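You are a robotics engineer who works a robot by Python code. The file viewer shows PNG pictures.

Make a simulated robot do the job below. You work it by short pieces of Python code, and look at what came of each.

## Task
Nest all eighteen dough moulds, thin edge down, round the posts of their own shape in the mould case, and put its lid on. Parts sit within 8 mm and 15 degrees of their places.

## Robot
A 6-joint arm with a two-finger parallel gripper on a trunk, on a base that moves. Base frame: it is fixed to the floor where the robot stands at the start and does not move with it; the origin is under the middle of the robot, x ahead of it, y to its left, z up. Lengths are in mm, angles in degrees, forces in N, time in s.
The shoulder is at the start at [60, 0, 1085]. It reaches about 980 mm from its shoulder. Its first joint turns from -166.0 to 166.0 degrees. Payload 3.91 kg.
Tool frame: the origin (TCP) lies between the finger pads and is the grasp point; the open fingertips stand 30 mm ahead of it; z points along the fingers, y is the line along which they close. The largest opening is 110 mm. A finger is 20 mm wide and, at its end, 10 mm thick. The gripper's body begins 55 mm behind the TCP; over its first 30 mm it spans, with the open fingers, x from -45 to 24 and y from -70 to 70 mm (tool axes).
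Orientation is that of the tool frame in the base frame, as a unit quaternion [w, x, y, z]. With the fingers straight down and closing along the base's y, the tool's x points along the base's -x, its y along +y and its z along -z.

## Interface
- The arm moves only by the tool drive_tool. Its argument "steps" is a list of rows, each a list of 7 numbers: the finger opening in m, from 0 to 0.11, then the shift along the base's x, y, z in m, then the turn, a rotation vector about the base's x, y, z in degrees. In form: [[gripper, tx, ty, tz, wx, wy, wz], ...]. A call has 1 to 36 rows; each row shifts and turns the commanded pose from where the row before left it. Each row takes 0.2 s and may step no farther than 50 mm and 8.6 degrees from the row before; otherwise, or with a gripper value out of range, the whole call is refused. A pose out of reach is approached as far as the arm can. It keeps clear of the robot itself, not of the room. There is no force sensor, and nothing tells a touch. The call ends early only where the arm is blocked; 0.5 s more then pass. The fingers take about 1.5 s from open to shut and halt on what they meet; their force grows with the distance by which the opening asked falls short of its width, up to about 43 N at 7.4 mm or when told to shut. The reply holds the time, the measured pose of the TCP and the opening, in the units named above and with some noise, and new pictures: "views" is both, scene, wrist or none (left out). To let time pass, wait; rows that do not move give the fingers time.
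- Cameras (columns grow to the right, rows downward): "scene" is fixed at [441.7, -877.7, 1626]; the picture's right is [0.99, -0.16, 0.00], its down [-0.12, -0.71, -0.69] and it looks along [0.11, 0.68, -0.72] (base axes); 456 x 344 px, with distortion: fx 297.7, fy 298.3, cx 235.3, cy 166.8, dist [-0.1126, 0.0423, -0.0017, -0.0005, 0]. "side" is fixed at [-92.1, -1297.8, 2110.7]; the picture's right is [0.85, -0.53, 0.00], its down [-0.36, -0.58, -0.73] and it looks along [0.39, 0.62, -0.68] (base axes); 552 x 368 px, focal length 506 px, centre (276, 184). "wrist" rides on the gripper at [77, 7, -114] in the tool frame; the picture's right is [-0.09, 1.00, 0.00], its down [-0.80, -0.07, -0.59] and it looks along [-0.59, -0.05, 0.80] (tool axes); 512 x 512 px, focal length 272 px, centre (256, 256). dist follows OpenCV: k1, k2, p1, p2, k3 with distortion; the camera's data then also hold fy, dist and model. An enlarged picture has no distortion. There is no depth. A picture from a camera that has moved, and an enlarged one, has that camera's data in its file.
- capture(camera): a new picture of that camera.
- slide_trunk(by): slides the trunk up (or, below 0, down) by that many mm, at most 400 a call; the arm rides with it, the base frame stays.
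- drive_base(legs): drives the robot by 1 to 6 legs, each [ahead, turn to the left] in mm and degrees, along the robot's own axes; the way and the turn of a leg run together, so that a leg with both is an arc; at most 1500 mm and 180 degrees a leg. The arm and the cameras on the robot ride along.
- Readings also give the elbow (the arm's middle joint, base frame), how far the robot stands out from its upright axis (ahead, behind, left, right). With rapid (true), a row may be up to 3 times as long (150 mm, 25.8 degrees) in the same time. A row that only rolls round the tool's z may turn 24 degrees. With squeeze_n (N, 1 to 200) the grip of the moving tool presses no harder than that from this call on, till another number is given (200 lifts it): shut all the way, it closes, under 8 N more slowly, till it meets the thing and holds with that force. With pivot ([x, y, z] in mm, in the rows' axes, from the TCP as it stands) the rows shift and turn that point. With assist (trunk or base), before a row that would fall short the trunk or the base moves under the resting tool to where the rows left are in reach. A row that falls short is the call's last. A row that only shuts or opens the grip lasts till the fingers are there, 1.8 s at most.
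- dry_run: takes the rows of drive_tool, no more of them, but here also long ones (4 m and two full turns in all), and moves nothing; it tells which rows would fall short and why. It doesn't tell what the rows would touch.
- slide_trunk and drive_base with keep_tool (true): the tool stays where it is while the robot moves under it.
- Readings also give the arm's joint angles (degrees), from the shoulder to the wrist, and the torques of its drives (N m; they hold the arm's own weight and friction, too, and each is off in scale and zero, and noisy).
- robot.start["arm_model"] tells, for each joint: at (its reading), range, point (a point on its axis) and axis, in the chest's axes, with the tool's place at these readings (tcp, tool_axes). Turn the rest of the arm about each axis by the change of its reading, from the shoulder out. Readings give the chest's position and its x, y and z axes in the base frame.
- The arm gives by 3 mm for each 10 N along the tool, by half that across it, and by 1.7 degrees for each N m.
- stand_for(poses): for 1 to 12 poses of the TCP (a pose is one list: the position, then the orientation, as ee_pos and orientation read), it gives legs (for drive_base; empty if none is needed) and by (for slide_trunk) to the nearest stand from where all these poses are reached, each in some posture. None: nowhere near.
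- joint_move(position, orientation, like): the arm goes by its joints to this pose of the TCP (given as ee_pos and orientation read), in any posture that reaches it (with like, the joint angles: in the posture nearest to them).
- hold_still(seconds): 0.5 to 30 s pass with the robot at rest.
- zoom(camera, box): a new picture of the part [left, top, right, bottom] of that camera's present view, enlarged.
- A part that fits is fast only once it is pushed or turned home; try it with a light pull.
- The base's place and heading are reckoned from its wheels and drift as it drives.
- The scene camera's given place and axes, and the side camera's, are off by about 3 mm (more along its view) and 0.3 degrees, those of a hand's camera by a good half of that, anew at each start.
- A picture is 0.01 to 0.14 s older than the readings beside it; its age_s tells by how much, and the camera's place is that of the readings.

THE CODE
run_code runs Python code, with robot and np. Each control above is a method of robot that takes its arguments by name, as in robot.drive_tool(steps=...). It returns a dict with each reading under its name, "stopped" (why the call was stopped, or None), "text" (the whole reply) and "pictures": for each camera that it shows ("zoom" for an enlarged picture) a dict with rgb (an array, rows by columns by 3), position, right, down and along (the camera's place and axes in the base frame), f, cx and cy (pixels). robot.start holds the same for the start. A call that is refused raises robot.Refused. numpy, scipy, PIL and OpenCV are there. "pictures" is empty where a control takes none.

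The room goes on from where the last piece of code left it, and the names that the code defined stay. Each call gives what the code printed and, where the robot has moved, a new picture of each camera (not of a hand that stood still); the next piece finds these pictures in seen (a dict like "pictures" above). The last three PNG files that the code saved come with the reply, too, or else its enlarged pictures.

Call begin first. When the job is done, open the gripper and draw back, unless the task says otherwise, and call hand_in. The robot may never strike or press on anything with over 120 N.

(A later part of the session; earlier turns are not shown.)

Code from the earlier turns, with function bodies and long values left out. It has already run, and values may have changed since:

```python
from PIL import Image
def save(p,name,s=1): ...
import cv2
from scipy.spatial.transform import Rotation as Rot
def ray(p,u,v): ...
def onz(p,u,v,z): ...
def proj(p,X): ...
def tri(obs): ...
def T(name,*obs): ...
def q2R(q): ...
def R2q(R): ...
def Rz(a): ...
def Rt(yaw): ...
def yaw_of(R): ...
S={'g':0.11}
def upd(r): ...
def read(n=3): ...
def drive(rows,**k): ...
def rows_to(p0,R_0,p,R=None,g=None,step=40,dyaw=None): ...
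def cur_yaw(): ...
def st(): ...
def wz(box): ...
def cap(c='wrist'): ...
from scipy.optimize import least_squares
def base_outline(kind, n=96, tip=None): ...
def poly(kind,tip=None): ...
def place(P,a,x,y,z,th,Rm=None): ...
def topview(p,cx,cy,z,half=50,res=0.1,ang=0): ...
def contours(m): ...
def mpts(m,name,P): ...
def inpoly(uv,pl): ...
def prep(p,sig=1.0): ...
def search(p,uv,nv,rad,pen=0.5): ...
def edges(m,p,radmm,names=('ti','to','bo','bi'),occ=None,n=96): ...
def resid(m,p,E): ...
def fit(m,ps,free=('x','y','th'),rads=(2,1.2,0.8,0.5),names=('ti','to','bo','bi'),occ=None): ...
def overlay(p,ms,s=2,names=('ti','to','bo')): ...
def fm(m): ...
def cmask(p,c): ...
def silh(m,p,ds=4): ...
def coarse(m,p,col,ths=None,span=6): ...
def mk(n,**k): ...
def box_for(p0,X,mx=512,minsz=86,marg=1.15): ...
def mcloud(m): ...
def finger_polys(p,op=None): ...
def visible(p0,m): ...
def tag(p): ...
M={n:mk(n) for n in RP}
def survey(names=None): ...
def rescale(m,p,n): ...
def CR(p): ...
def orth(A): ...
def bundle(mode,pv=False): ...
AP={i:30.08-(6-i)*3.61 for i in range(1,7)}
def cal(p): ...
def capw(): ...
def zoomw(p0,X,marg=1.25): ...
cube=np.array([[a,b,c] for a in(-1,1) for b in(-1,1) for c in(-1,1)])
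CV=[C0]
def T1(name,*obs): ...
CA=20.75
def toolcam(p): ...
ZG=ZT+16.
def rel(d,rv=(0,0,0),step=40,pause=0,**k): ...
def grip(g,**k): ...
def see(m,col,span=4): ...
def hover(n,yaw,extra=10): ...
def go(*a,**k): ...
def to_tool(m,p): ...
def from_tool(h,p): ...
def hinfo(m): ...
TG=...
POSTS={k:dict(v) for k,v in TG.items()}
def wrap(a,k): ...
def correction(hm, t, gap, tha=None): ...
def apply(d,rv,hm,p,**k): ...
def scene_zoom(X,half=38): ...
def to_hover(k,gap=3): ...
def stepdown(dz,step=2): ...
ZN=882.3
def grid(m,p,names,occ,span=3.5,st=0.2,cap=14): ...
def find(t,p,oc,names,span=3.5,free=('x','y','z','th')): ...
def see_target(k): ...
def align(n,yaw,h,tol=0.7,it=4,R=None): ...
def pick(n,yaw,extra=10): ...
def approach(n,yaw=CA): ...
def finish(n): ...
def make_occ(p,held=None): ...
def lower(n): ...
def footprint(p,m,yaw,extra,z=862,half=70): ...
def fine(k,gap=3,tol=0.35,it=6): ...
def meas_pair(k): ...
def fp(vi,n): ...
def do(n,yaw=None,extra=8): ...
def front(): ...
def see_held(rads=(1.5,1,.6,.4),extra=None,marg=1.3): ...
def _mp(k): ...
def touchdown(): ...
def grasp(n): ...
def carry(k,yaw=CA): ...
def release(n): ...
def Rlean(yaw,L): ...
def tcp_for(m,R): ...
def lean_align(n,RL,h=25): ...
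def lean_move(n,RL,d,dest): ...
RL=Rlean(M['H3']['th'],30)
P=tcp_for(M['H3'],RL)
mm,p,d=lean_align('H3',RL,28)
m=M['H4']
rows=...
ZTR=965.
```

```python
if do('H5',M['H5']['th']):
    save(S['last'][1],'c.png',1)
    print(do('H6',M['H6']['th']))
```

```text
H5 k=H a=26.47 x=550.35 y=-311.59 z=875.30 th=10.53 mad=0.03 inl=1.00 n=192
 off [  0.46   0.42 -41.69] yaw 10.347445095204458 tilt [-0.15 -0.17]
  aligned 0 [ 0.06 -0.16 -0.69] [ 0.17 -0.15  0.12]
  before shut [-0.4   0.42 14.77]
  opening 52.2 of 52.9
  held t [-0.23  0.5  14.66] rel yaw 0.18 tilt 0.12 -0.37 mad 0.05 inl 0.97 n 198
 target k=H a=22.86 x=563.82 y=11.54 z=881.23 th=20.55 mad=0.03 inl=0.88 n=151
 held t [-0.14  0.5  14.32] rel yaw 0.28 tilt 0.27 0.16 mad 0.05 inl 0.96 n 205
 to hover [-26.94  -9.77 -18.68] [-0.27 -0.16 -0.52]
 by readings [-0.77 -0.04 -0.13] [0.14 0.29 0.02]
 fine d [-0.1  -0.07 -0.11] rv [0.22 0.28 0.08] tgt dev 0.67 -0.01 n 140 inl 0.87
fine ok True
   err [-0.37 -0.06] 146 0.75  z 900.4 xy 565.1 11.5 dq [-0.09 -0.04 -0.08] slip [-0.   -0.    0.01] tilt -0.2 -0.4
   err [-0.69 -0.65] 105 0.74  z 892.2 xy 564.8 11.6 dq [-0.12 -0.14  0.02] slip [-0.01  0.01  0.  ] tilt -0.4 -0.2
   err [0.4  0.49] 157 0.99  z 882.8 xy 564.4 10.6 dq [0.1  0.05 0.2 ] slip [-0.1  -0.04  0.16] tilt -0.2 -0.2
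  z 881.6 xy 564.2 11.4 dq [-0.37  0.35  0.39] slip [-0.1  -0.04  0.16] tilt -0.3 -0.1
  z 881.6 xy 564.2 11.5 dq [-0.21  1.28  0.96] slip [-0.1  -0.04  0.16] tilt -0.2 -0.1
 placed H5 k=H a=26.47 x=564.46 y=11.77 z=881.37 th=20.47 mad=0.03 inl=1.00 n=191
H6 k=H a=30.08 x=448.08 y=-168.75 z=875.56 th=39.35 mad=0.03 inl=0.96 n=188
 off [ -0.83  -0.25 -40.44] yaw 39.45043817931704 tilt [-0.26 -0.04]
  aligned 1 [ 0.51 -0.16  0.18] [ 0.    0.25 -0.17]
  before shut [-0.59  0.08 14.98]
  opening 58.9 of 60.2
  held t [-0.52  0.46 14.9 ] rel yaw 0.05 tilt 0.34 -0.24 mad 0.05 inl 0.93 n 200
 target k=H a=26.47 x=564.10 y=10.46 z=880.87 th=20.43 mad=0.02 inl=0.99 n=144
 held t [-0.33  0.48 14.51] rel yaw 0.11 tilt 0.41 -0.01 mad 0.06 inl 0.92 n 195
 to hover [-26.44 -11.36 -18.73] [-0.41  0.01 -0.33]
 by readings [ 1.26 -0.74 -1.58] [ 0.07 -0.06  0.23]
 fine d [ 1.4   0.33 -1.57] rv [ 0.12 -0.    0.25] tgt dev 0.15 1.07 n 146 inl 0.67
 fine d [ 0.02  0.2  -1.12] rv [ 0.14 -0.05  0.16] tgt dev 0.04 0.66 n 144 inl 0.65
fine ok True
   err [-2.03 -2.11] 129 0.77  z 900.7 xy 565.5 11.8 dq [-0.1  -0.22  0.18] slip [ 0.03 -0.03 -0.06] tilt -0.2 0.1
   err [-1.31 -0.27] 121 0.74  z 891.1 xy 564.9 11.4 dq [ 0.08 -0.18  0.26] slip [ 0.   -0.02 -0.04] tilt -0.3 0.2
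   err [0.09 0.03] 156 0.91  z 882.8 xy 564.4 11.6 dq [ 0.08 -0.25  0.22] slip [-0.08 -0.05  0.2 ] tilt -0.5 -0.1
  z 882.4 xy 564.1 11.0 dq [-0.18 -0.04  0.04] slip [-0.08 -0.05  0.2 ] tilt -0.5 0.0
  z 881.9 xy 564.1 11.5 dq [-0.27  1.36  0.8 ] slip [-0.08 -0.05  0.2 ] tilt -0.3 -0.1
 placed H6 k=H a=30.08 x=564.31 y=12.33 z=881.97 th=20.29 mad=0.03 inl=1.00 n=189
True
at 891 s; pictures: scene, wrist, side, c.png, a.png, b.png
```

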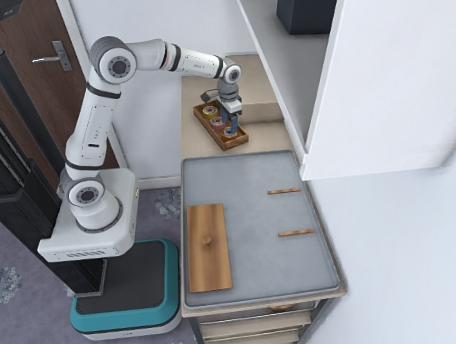

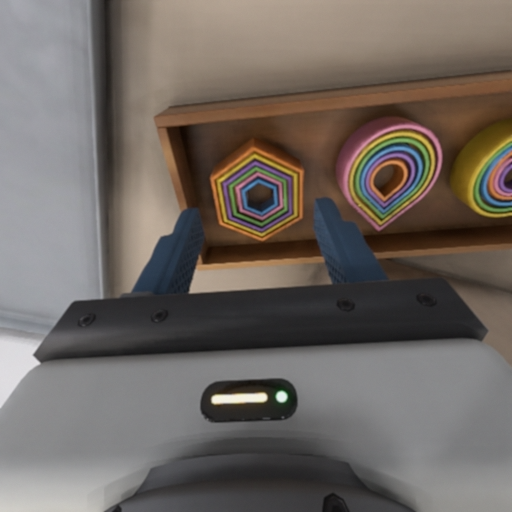

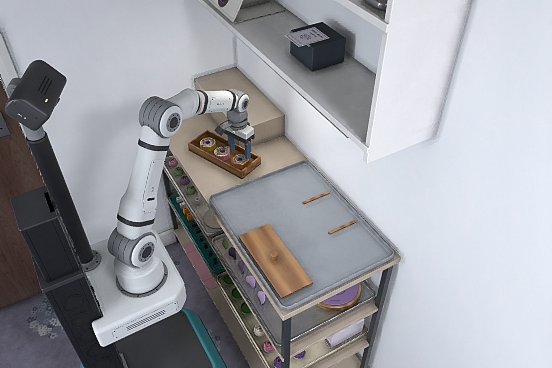

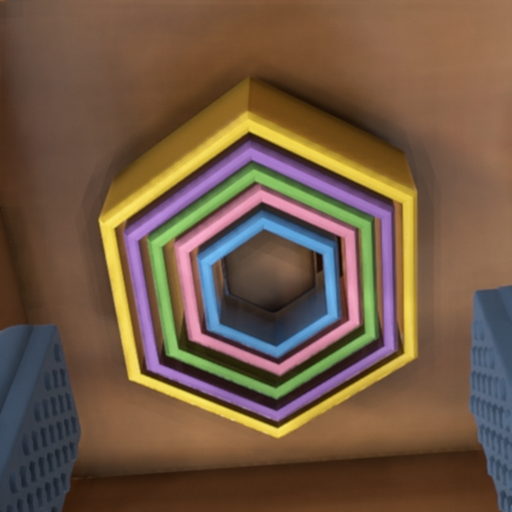

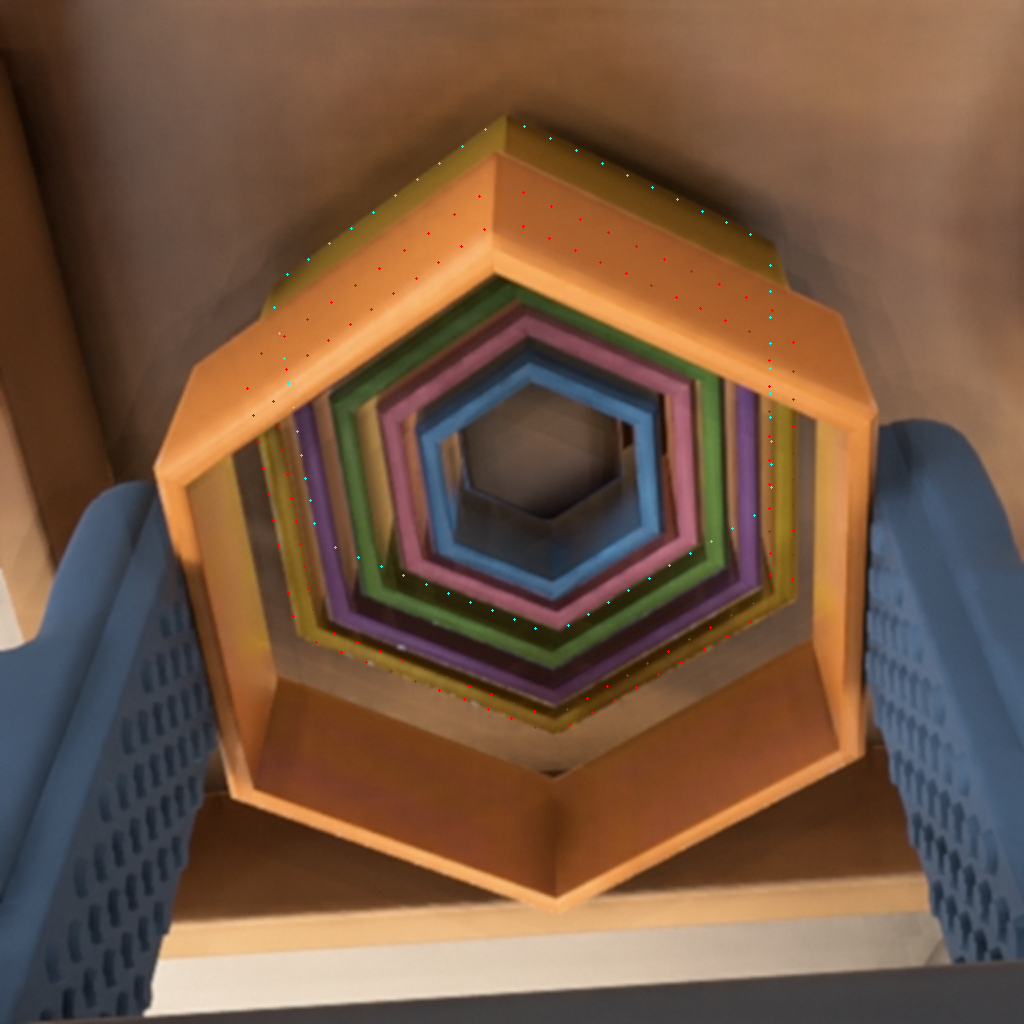

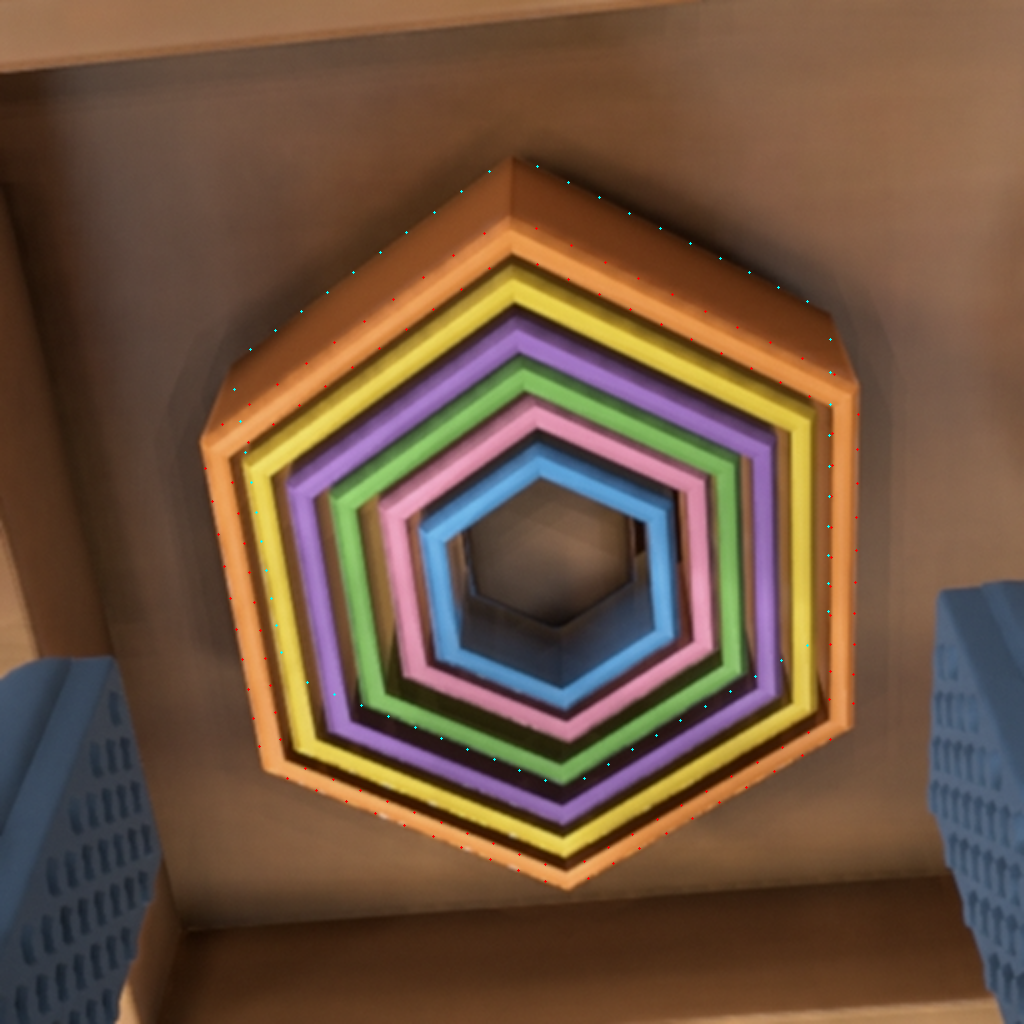

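```python
go([S['p'][0],S['p'][1],1000]);go([555,95,1000],CA,g=0.11);read()
K0=capw();ims=[]
for k in 'HDR':
    p=zoomw(K0,mcloud(TG[k]),1.15);oc=make_occ(p);ms=[];m=dict(TG[k])
    for i in range(6,0,-1):
        m={**m,'a':AP[i],'z':ZN};m=grid(m,p,('ti','to'),oc,2. if i==6 else 1.3);m=fit(m,[p],free=('x','y','th'),names=('ti',),rads=(.6,.4),occ=oc);mz=fit(m,[p],free=('x','y','z','th'),names=('ti','to'),rads=(.5,.4),occ=oc);ms.append(m)
        print(k,i,'off post %.1f mm'%np.hypot(m['x']-POSTS[k]['x'],m['y']-POSTS[k]['y']),'angle %.1f'%wrap(m['th']-CA,k),'z %.1f'%mz['z'],'inl %.2f'%m['inl'])
    ims.append(cv2.resize(p['rgb'],(660,660),interpolation=cv2.INTER_CUBIC))
Image.fromarray(np.hstack(ims)).save('a.png');save(K0,'b.png',2);save(scene_zoom([534,89,880],42),'c.png',2)
```

```text
H 6 off post 0.5 mm angle -0.5 z 881.7 inl 1.00
H 5 off post 0.5 mm angle -0.3 z 881.7 inl 1.00
H 4 off post 0.6 mm angle -0.0 z 881.8 inl 1.00
H 3 off post 0.2 mm angle 0.1 z 882.1 inl 1.00
H 2 off post 1.3 mm angle 0.4 z 881.6 inl 1.00
H 1 off post 1.0 mm angle 0.3 z 881.7 inl 1.00
D 6 off post 3.6 mm angle -0.9 z 881.8 inl 0.99
D 5 off post 3.1 mm angle -0.2 z 881.8 inl 1.00
D 4 off post 3.4 mm angle -0.3 z 881.8 inl 0.99
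D 3 off post 2.7 mm angle -0.2 z 881.7 inl 1.00
D 2 off post 2.0 mm angle 0.1 z 881.6 inl 1.00
D 1 off post 1.1 mm angle 0.2 z 881.4 inl 1.00
R 6 off post 1.3 mm angle 0.0 z 881.9 inl 1.00
R 5 off post 1.3 mm angle 0.0 z 881.9 inl 1.00
R 4 off post 2.5 mm angle 0.0 z 881.9 inl 1.00
R 3 off post 3.1 mm angle 0.0 z 881.9 inl 1.00
R 2 off post 2.0 mm angle 0.0 z 881.7 inl 1.00
R 1 off post 1.1 mm angle 0.0 z 881.9 inl 1.00
at 895 s; pictures: scene, wrist, side, a.png, b.png, c.png
```

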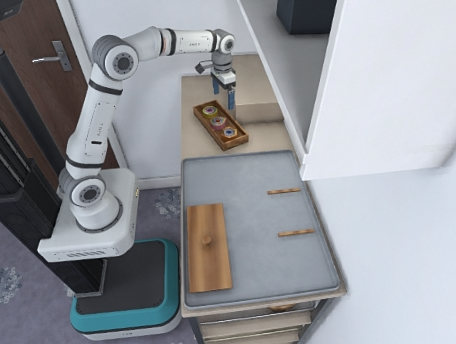

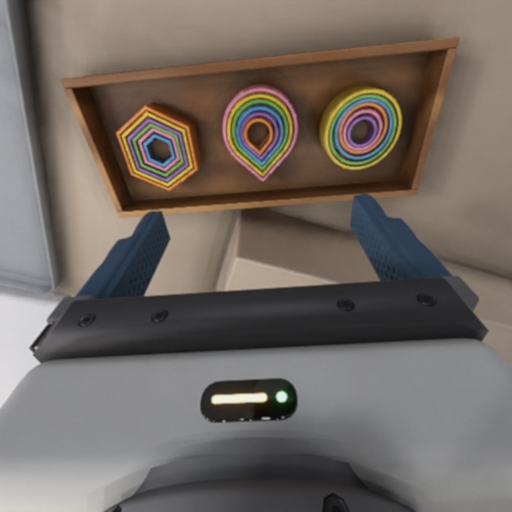

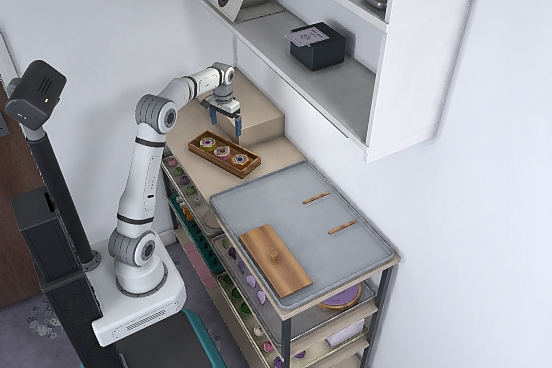

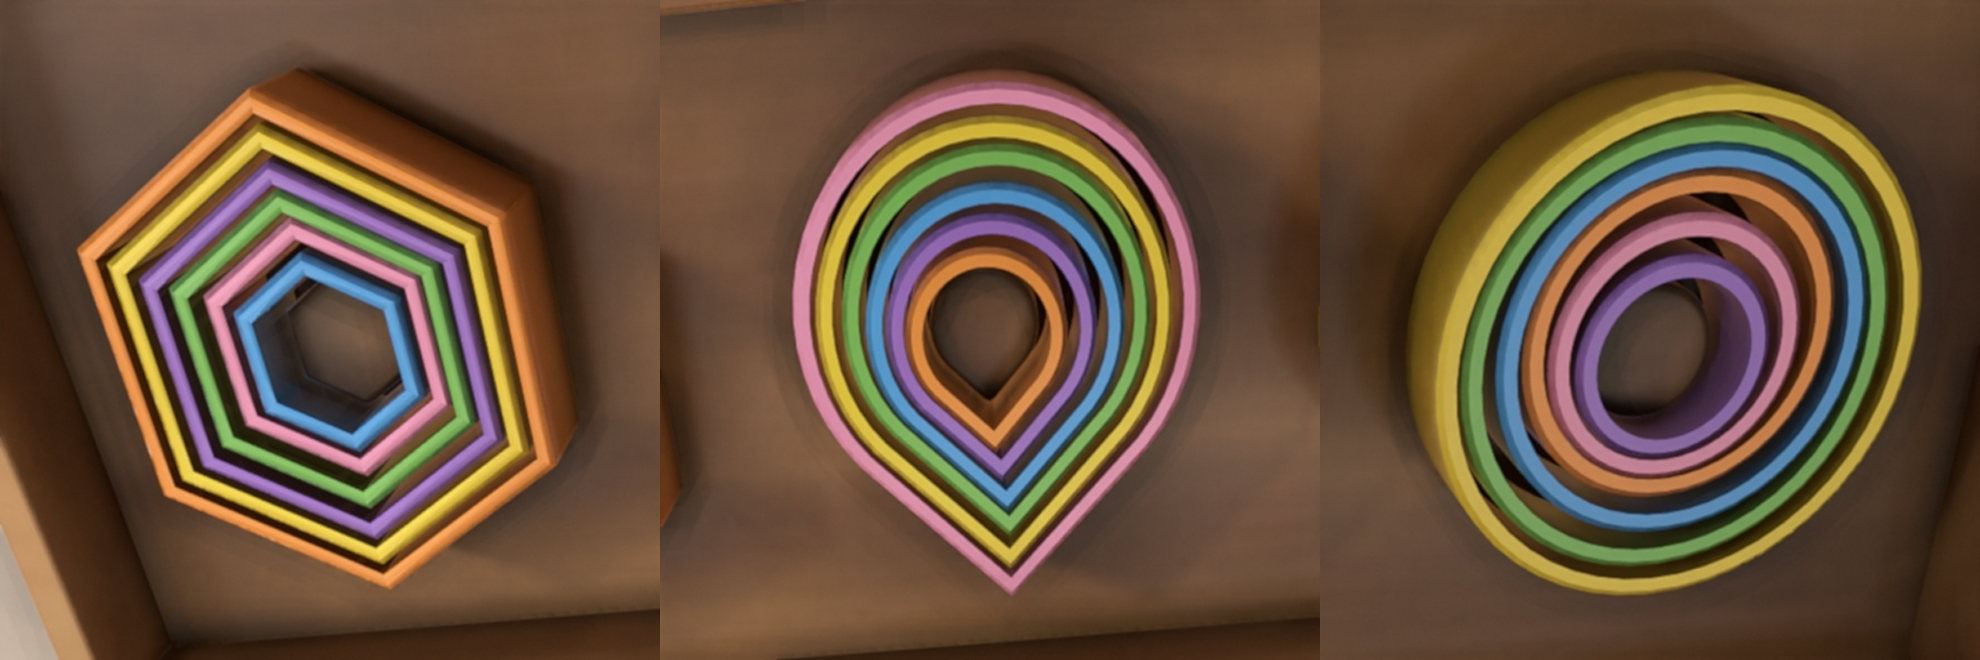

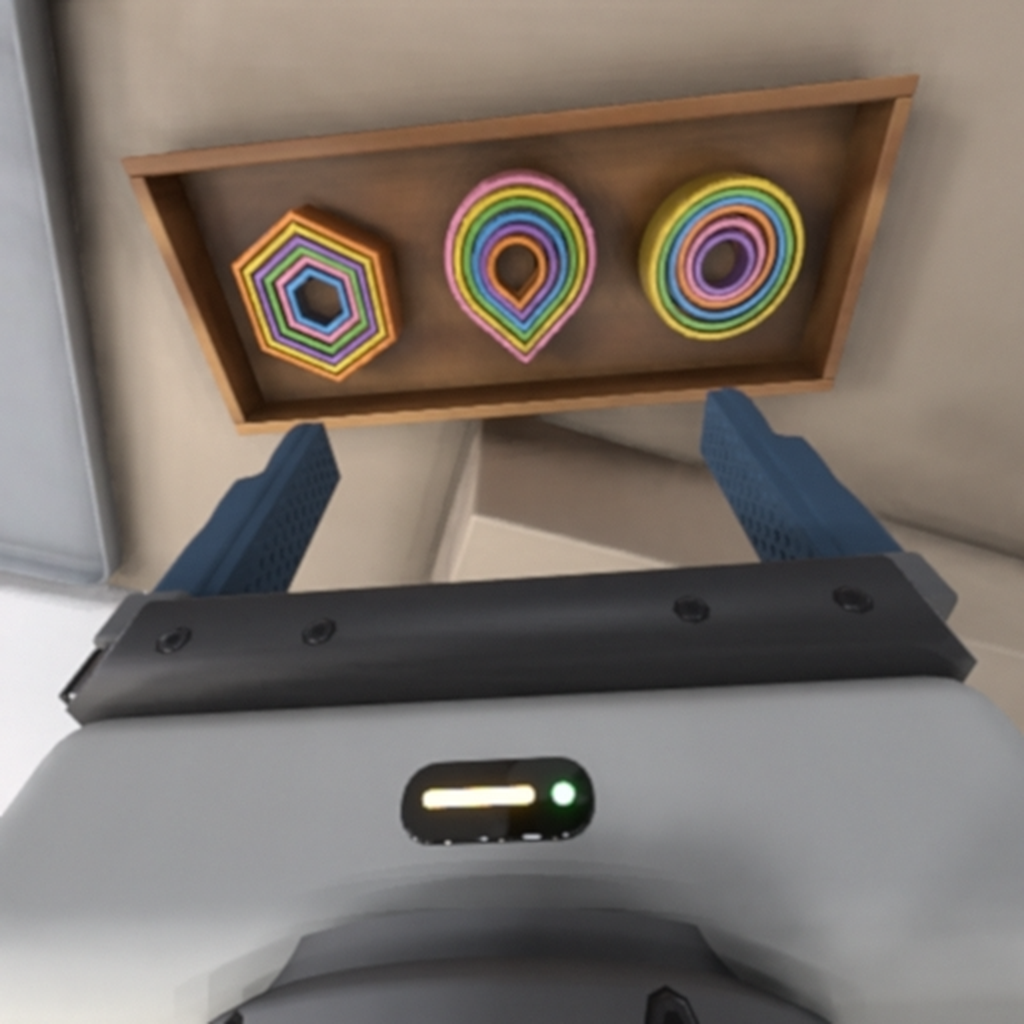

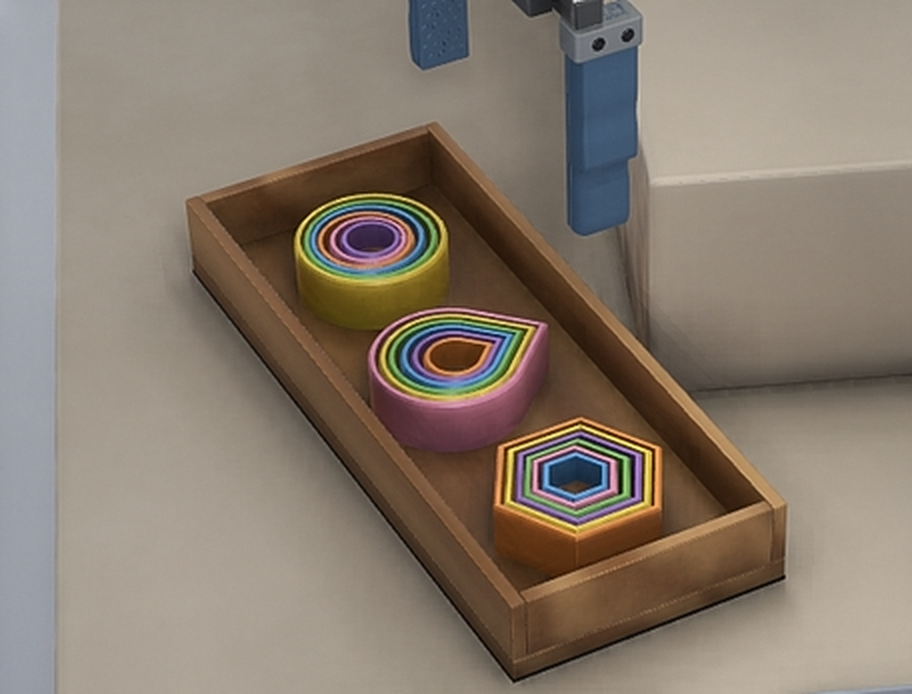

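```python
def rect_pts(r,n=60,dl=0,dw=0,dz=0):
    L,W=r['L']+dl,r['W']+dw;s=np.linspace(-1,1,n)*0.97;s2=np.linspace(-1,1,n//2)*0.9
    P=np.vstack([np.c_[np.full(n,W),s*L],np.c_[np.full(n,-W),s*L],np.c_[s2*W,np.full(n//2,L)],np.c_[s2*W,np.full(n//2,-L)]])
    N=np.vstack([np.tile([1,0],(n,1)),np.tile([-1,0],(n,1)),np.tile([0,1],(n//2,1)),np.tile([0,-1],(n//2,1))]).astype(float)
    R=Rot.from_rotvec([r.get('rx',0),r.get('ry',0),0],degrees=True).as_matrix()@Rz(r['th'])
    return np.c_[P,np.full(len(P),dz)]@R.T+[r['x'],r['y'],r['z']],np.c_[N,np.zeros(len(N))]@R.T
def rect_corners(r,dz=0):
    R=Rot.from_rotvec([r.get('rx',0),r.get('ry',0),0],degrees=True).as_matrix()@Rz(r['th'])
    return np.array([[a*r['W'],b*r['L'],dz] for a,b in((-1,-1),(-1,1),(1,1),(1,-1))])@R.T+[r['x'],r['y'],r['z']]
def rfit(r,ps,free,rads=(2,1.2,.7),n=120):
    r=dict(r)
    for rad in rads:
        Es=[]
        for p in ps:
            X,N=rect_pts(r,n);uv=proj(p,X);t=proj(p,X+np.cross([0,0,1],N)*.1)-uv;t/=np.linalg.norm(t,axis=1)[:,None];nv=np.c_[t[:,1],-t[:,0]]
            sc=p['f']/((X-p['position'])@p['along']);H,W=p['rgb'].shape[:2]
            vis=(uv[:,0]>3)&(uv[:,0]<W-3)&(uv[:,1]>3)&(uv[:,1]<H-3)&(sc>0)
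            if 'tp' in p: vis&=~make_occ(p)(X,uv,'')
            if vis.sum()<3: continue
            q,ok,_=search(p,uv[vis],nv[vis],max(2,rad*np.median(sc[vis])));idx=np.where(vis)[0][ok];Es.append((p,idx,q[ok],nv[idx],sc[idx]))
        def f(x):
            X,_=rect_pts({**r,**dict(zip(free,x))},n);return np.concatenate([((proj(p,X[i])-q)*nv).sum(1)/sc for p,i,q,nv,sc in Es])
        o=least_squares(f,[r.get(k,0.) for k in free],loss='cauchy',f_scale=0.25);r.update(zip(free,map(float,o.x)))
    r['mad']=float(np.median(np.abs(o.fun)));r['n']=len(o.fun);return r
def roverlay(p,rs,s=1):
    im=cv2.resize(p['rgb'],None,fx=s,fy=s,interpolation=cv2.INTER_CUBIC)
    for r,c in zip(rs,[(255,0,0),(0,255,255)]):
        X=rect_pts(r,120)[0];X=X[(X-p['position'])@p['along']>10]
        for u,v in proj(p,X)*s-.5:
            if abs(u)<5000 and abs(v)<5000: cv2.circle(im,(int(round(u)),int(round(v))),1,c,-1)
    return im
def corner_zooms(p0,r,h=22):
    out=[]
    for c in rect_corners(r):
        c=c+(np.array([r['x'],r['y'],r['z']])-c)*[0.12,0.12,0];uv=proj(p0,c)
        if 0<uv[0]<512 and 0<uv[1]<290: out.append(zoomw(p0,c+cube*[h,h,0],1.0))
    return out
CASE={'x':534.05,'y':89.3,'z':885.,'th':CA,'L':137.5,'W':54.7}
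KZ=corner_zooms(K0,CASE)
CASE=rfit(CASE,KZ,('x','y','th','L','W'));print(fm(CASE))
CIN=rfit({**CASE,'L':CASE['L']-5,'W':CASE['W']-5},KZ,('x','y','th','L','W'));print(fm(CIN))
Image.fromarray(np.vstack([np.hstack([roverlay(p,[CASE,CIN],1.5) for p in KZ[i:i+2]]) for i in(0,2)])).save('a.png')
print(fm(rfit(CASE,[K0]+CV,('x','y','z','th','L','W'))))
go([520,-150,1000],CA);go([480,-440,1010],-2.5);read()
L0=capw();save(L0,'b.png',2)
```

```text
x=534.18 y=90.27 z=885.00 th=20.68 L=138.33 W=56.19 mad=0.06 n=150
x=534.44 y=90.15 z=885.00 th=20.71 L=132.75 W=50.23 mad=0.04 n=144
x=534.76 y=89.77 z=883.71 th=20.72 L=138.53 W=56.51 mad=0.27 n=1188
at 902 s; pictures: scene, wrist, side, a.png, b.png
```

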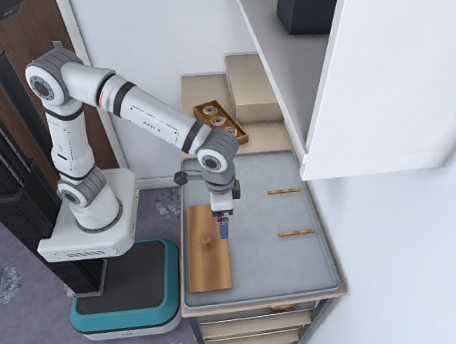

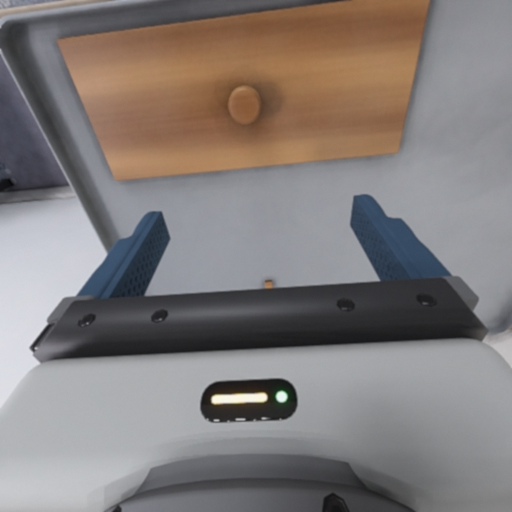

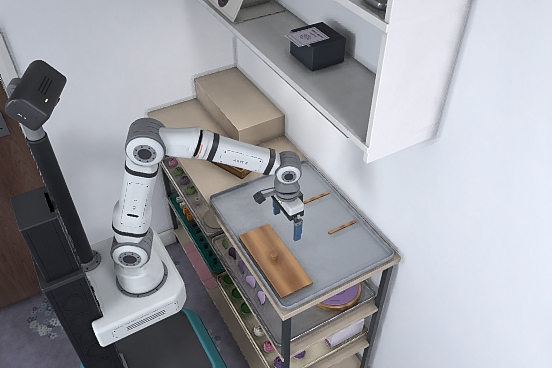

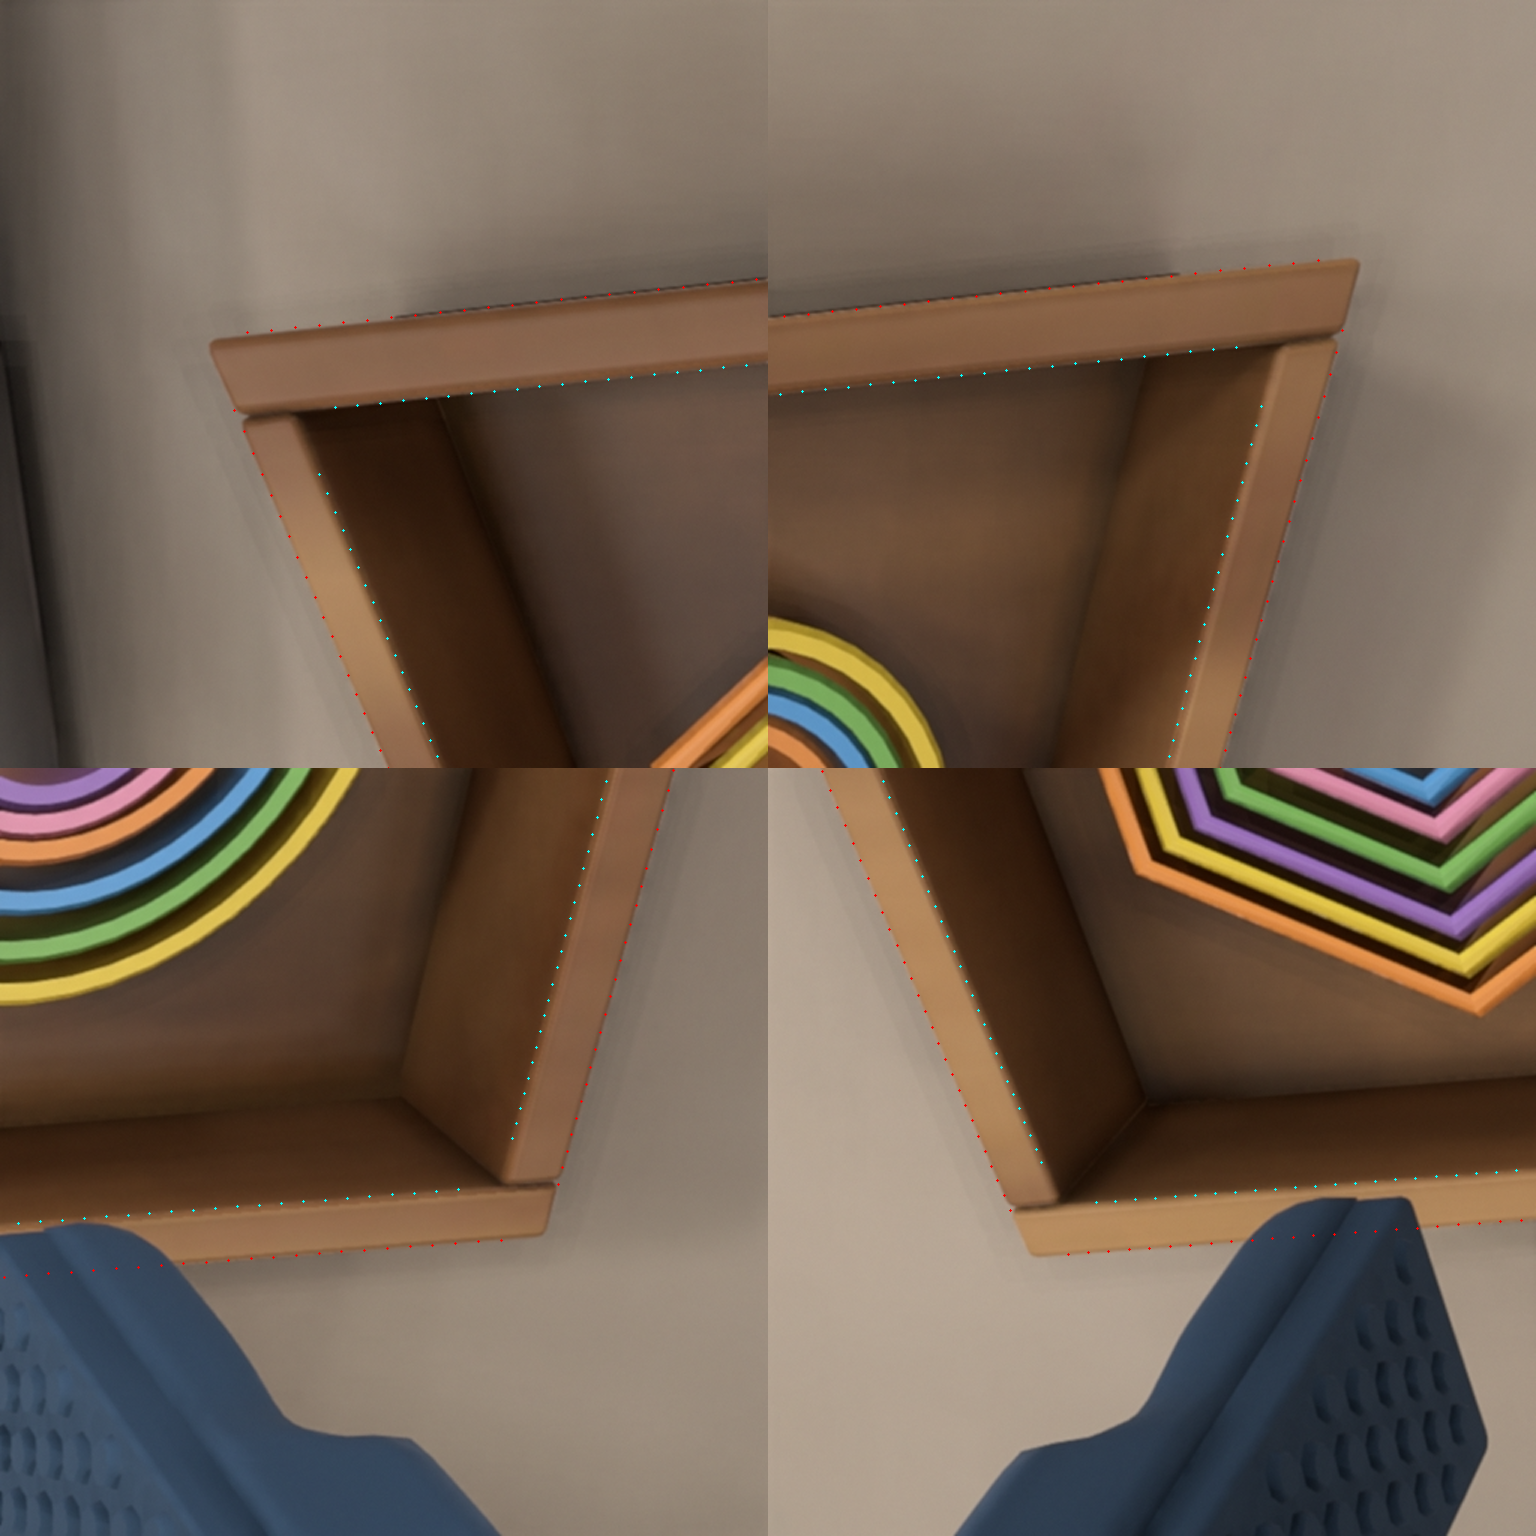

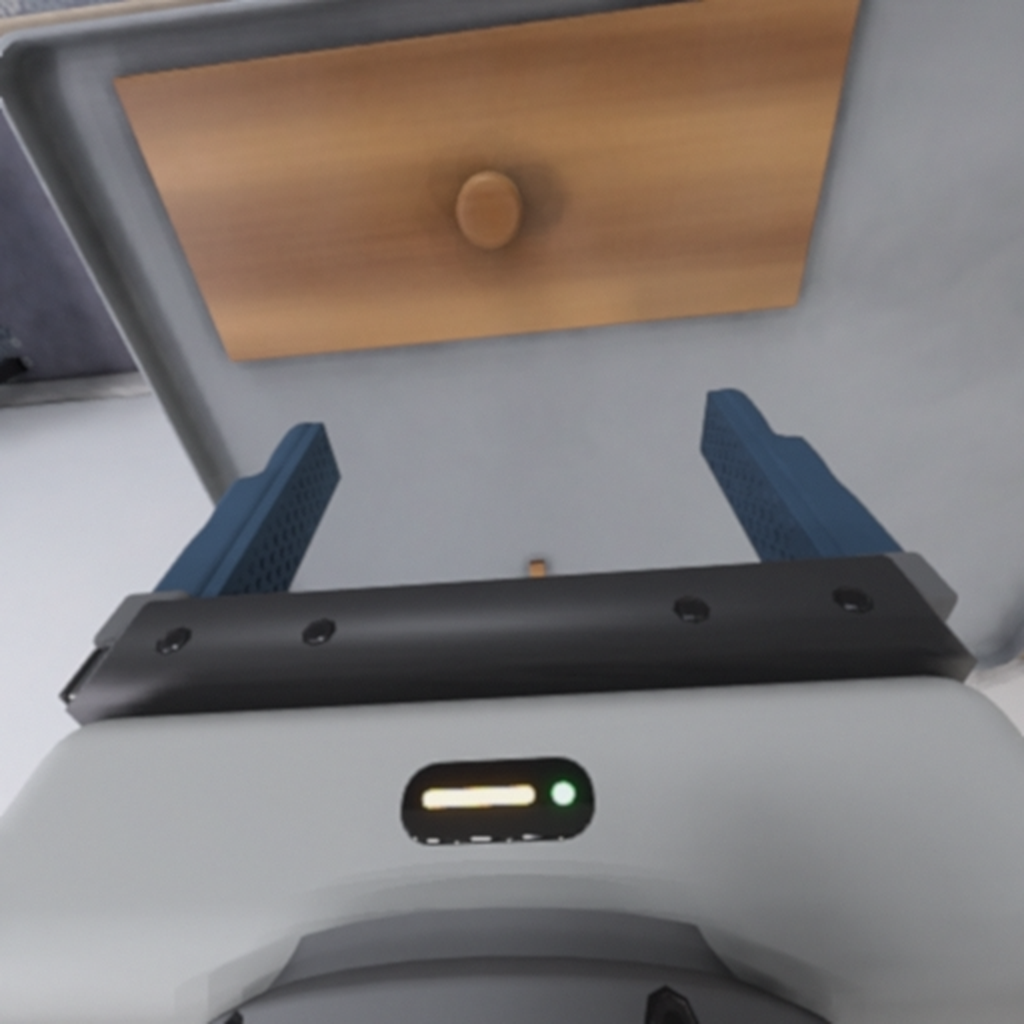

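```python
KN=np.array([431.,-443,880]);LV=[L0];KV=[zoomw(L0,KN+cube*20,1.0)]
for p_ in ([410,-440,1000],[450,-560,960],[450,-330,960]):
    go(p_,-2.5);read();c=capw();LV.append(c);KV.append(zoomw(c,KN+cube*20,1.0))
Image.fromarray(np.vstack([np.hstack([cv2.resize(p['rgb'],None,fx=1.5,fy=1.5) for p in KV[i:i+2]]) for i in(0,2)])).save('a.png')
save(scene_zoom([430,-500,860],38),'b.png',2)
z=robot.zoom(camera='side',box=[232,240,324,301])['pictures']['zoom'];save(z,'c.png',2)
```

```text
at 913 s; pictures: scene, wrist, side, a.png, b.png, c.png
```

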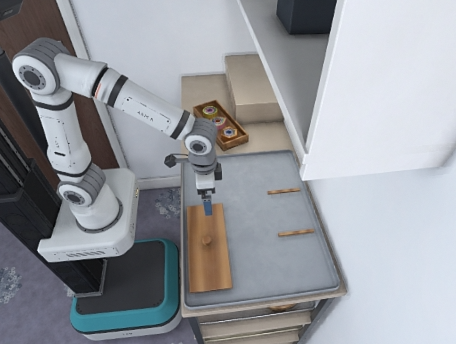

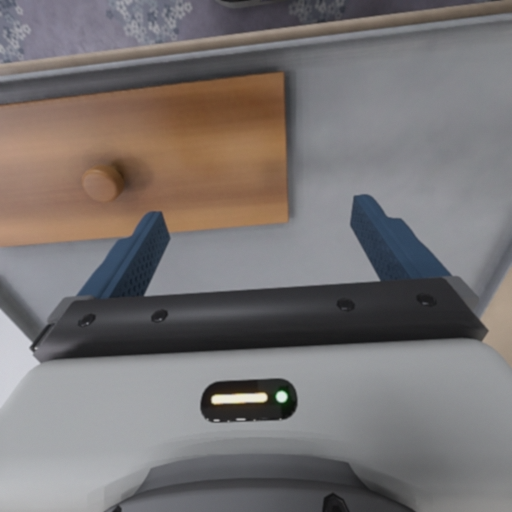

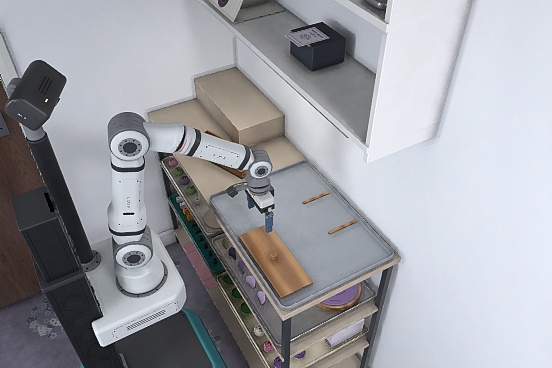

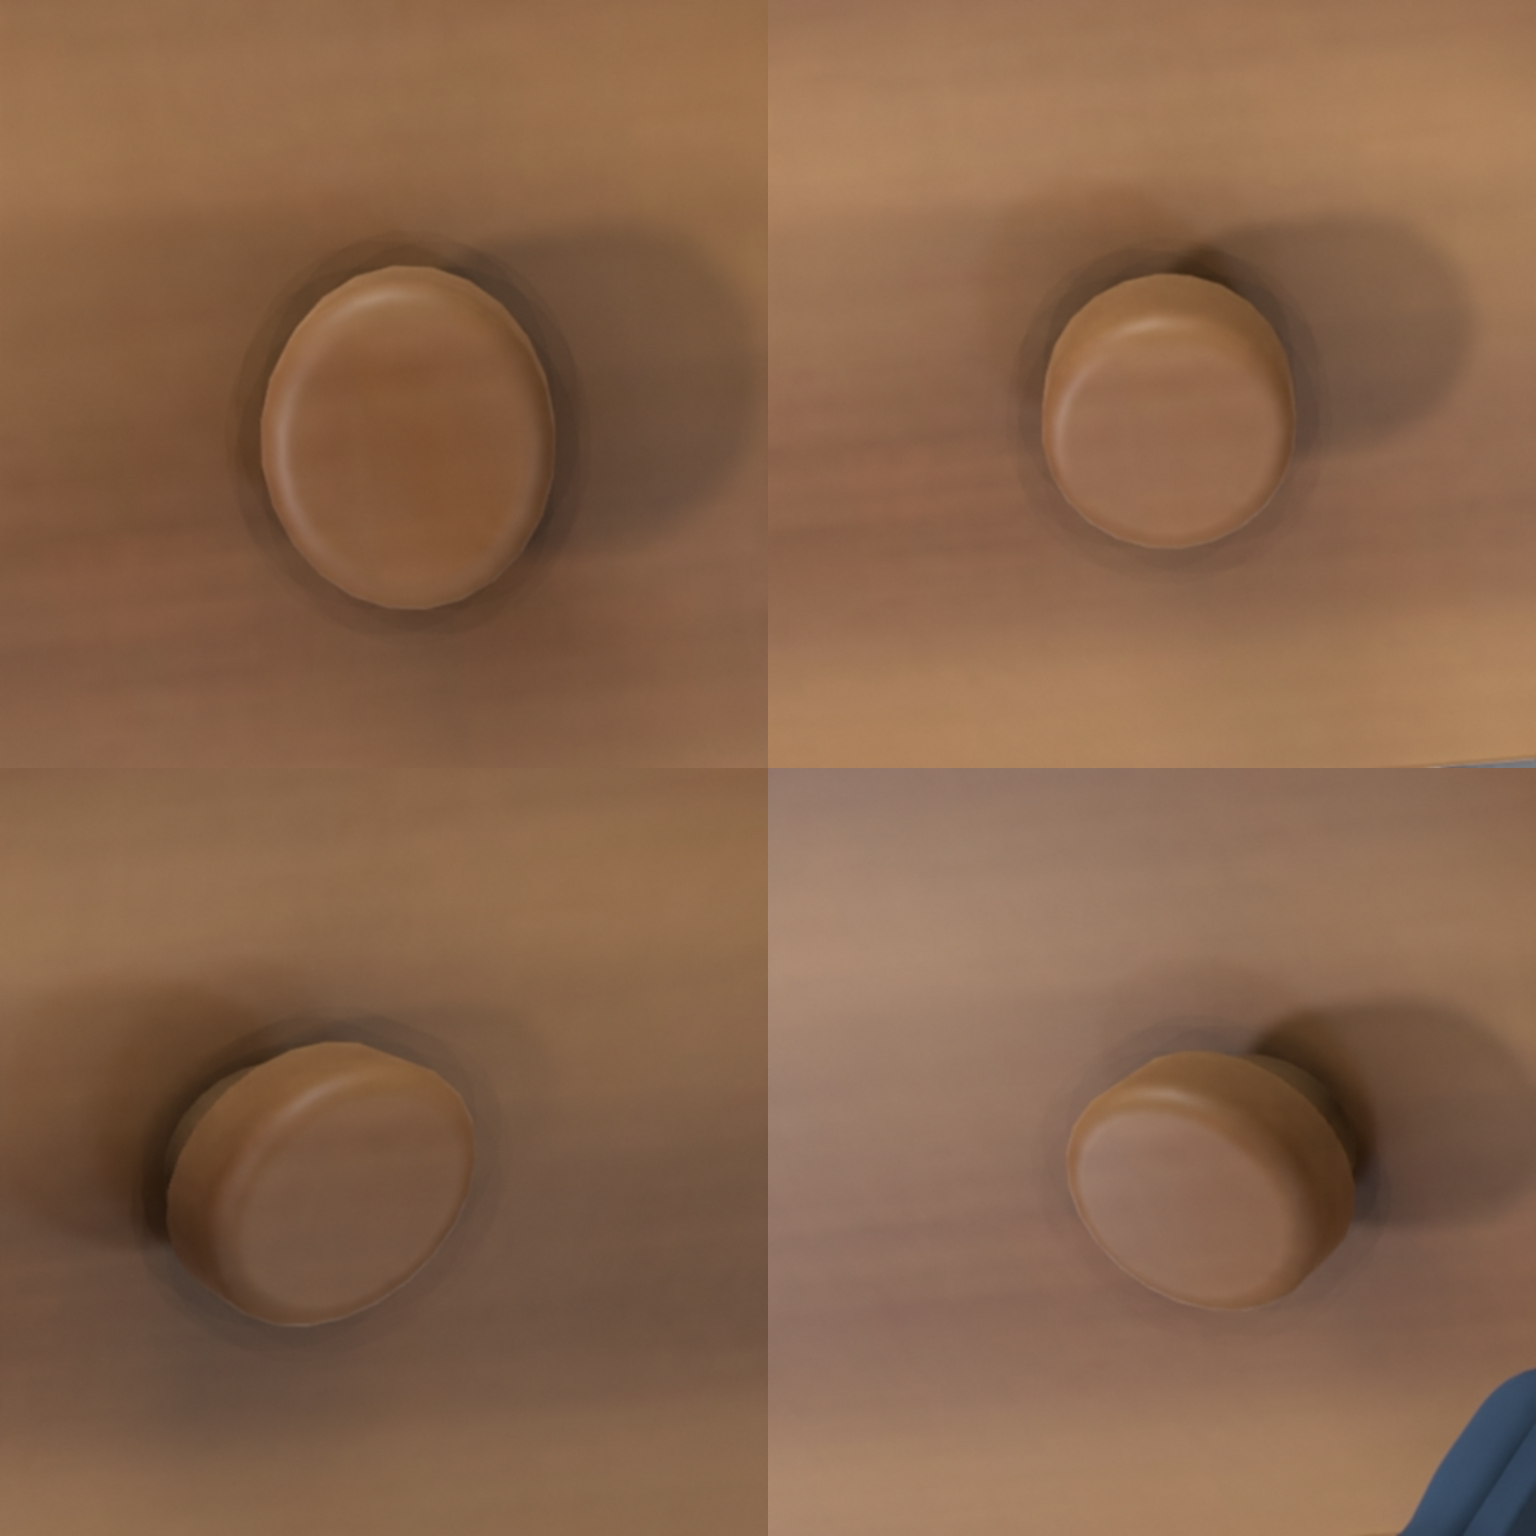

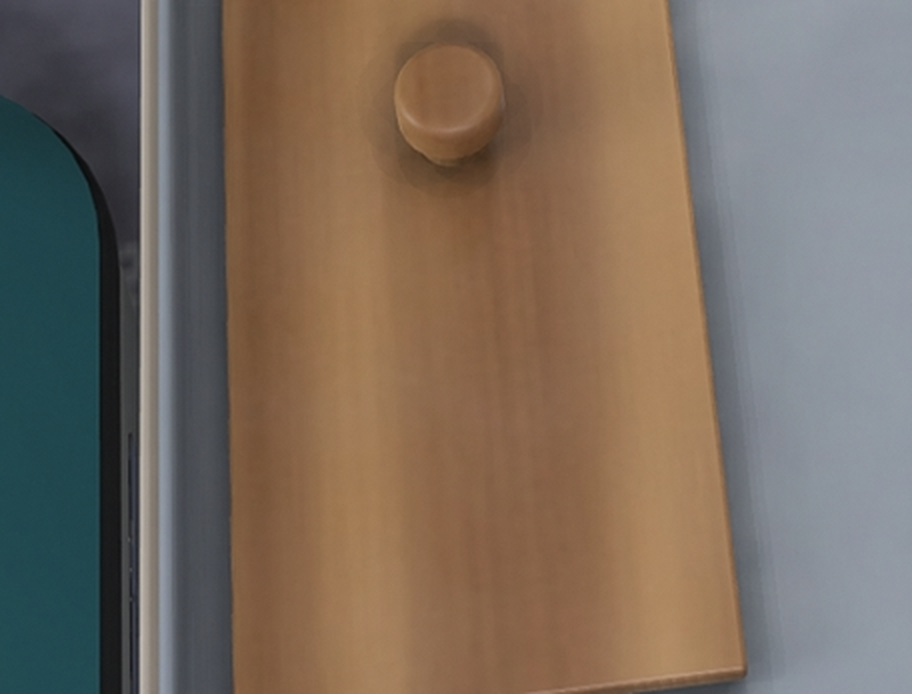

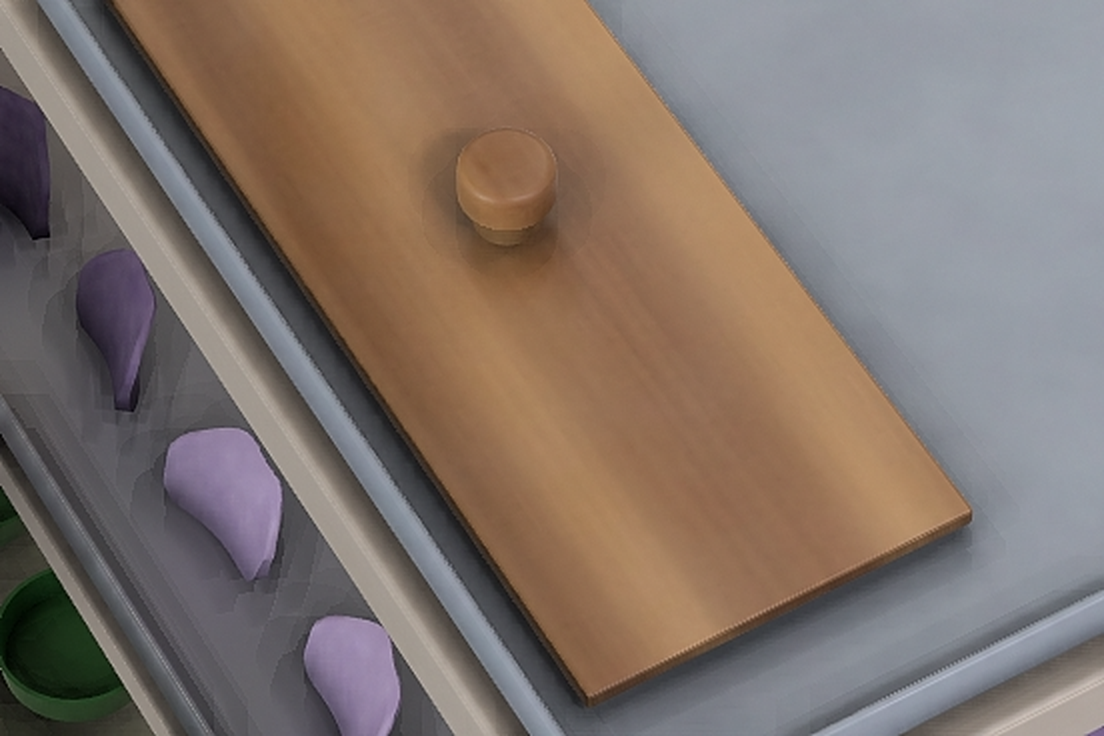

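```python
kt=T1('knob top',(KV[0],410/1.5,446/1.5),(KV[1],(1170-768)/1.5,442/1.5),(KV[2],352/1.5,(1203-768)/1.5),(KV[3],(1185-768)/1.5,(1205-768)/1.5))
print('dia',np.linalg.norm(onz(KV[0],261/1.5,438/1.5,kt[2]-4)-onz(KV[0],555/1.5,438/1.5,kt[2]-4)))
c1=T1('c1',(LV[0],797/2,303/2),(LV[3],288,222));c2=onz(LV[0],114/2,79/2,c1[2]);c3=onz(LV[0],232/2,361/2,c1[2]);print(c2,c3)
c=(c1+c2)/2;LID={'x':c[0],'y':c[1],'z':c1[2],'th':float(np.degrees(np.arctan2(*(c1-c3)[1::-1]))-90),'L':138.3,'W':56.2}
LID=rfit(LID,LV,('x','y','z','th','L','W'),rads=(3,2,1.2));print(fm(LID))
print(fm(rfit(LID,LV,('x','y','z','th','L','W','rx','ry'),rads=(1.2,))))
Image.fromarray(np.vstack([np.hstack([roverlay(p,[LID],1.9)[:560] for p in LV[i:i+2]]) for i in(0,2)])).save('a.png')
```

```text
knob top [ 434.42 -443.57  886.59] [0.17, 0.2, 0.29, 0.12]
dia 25.89472749259523
c1 [ 493.5  -308.76  863.85] [0.13, 0.13]
[ 375.39 -577.96  863.85] [ 485.44 -581.85  863.85]
x=434.78 y=-443.88 z=862.78 th=-1.81 L=137.30 W=55.53 mad=0.18 n=1082
x=434.77 y=-443.87 z=862.78 th=-1.81 L=137.30 W=55.52 mad=0.18 n=1082 rx=-0.01 ry=-0.03
at 913 s; pictures: a.png
```

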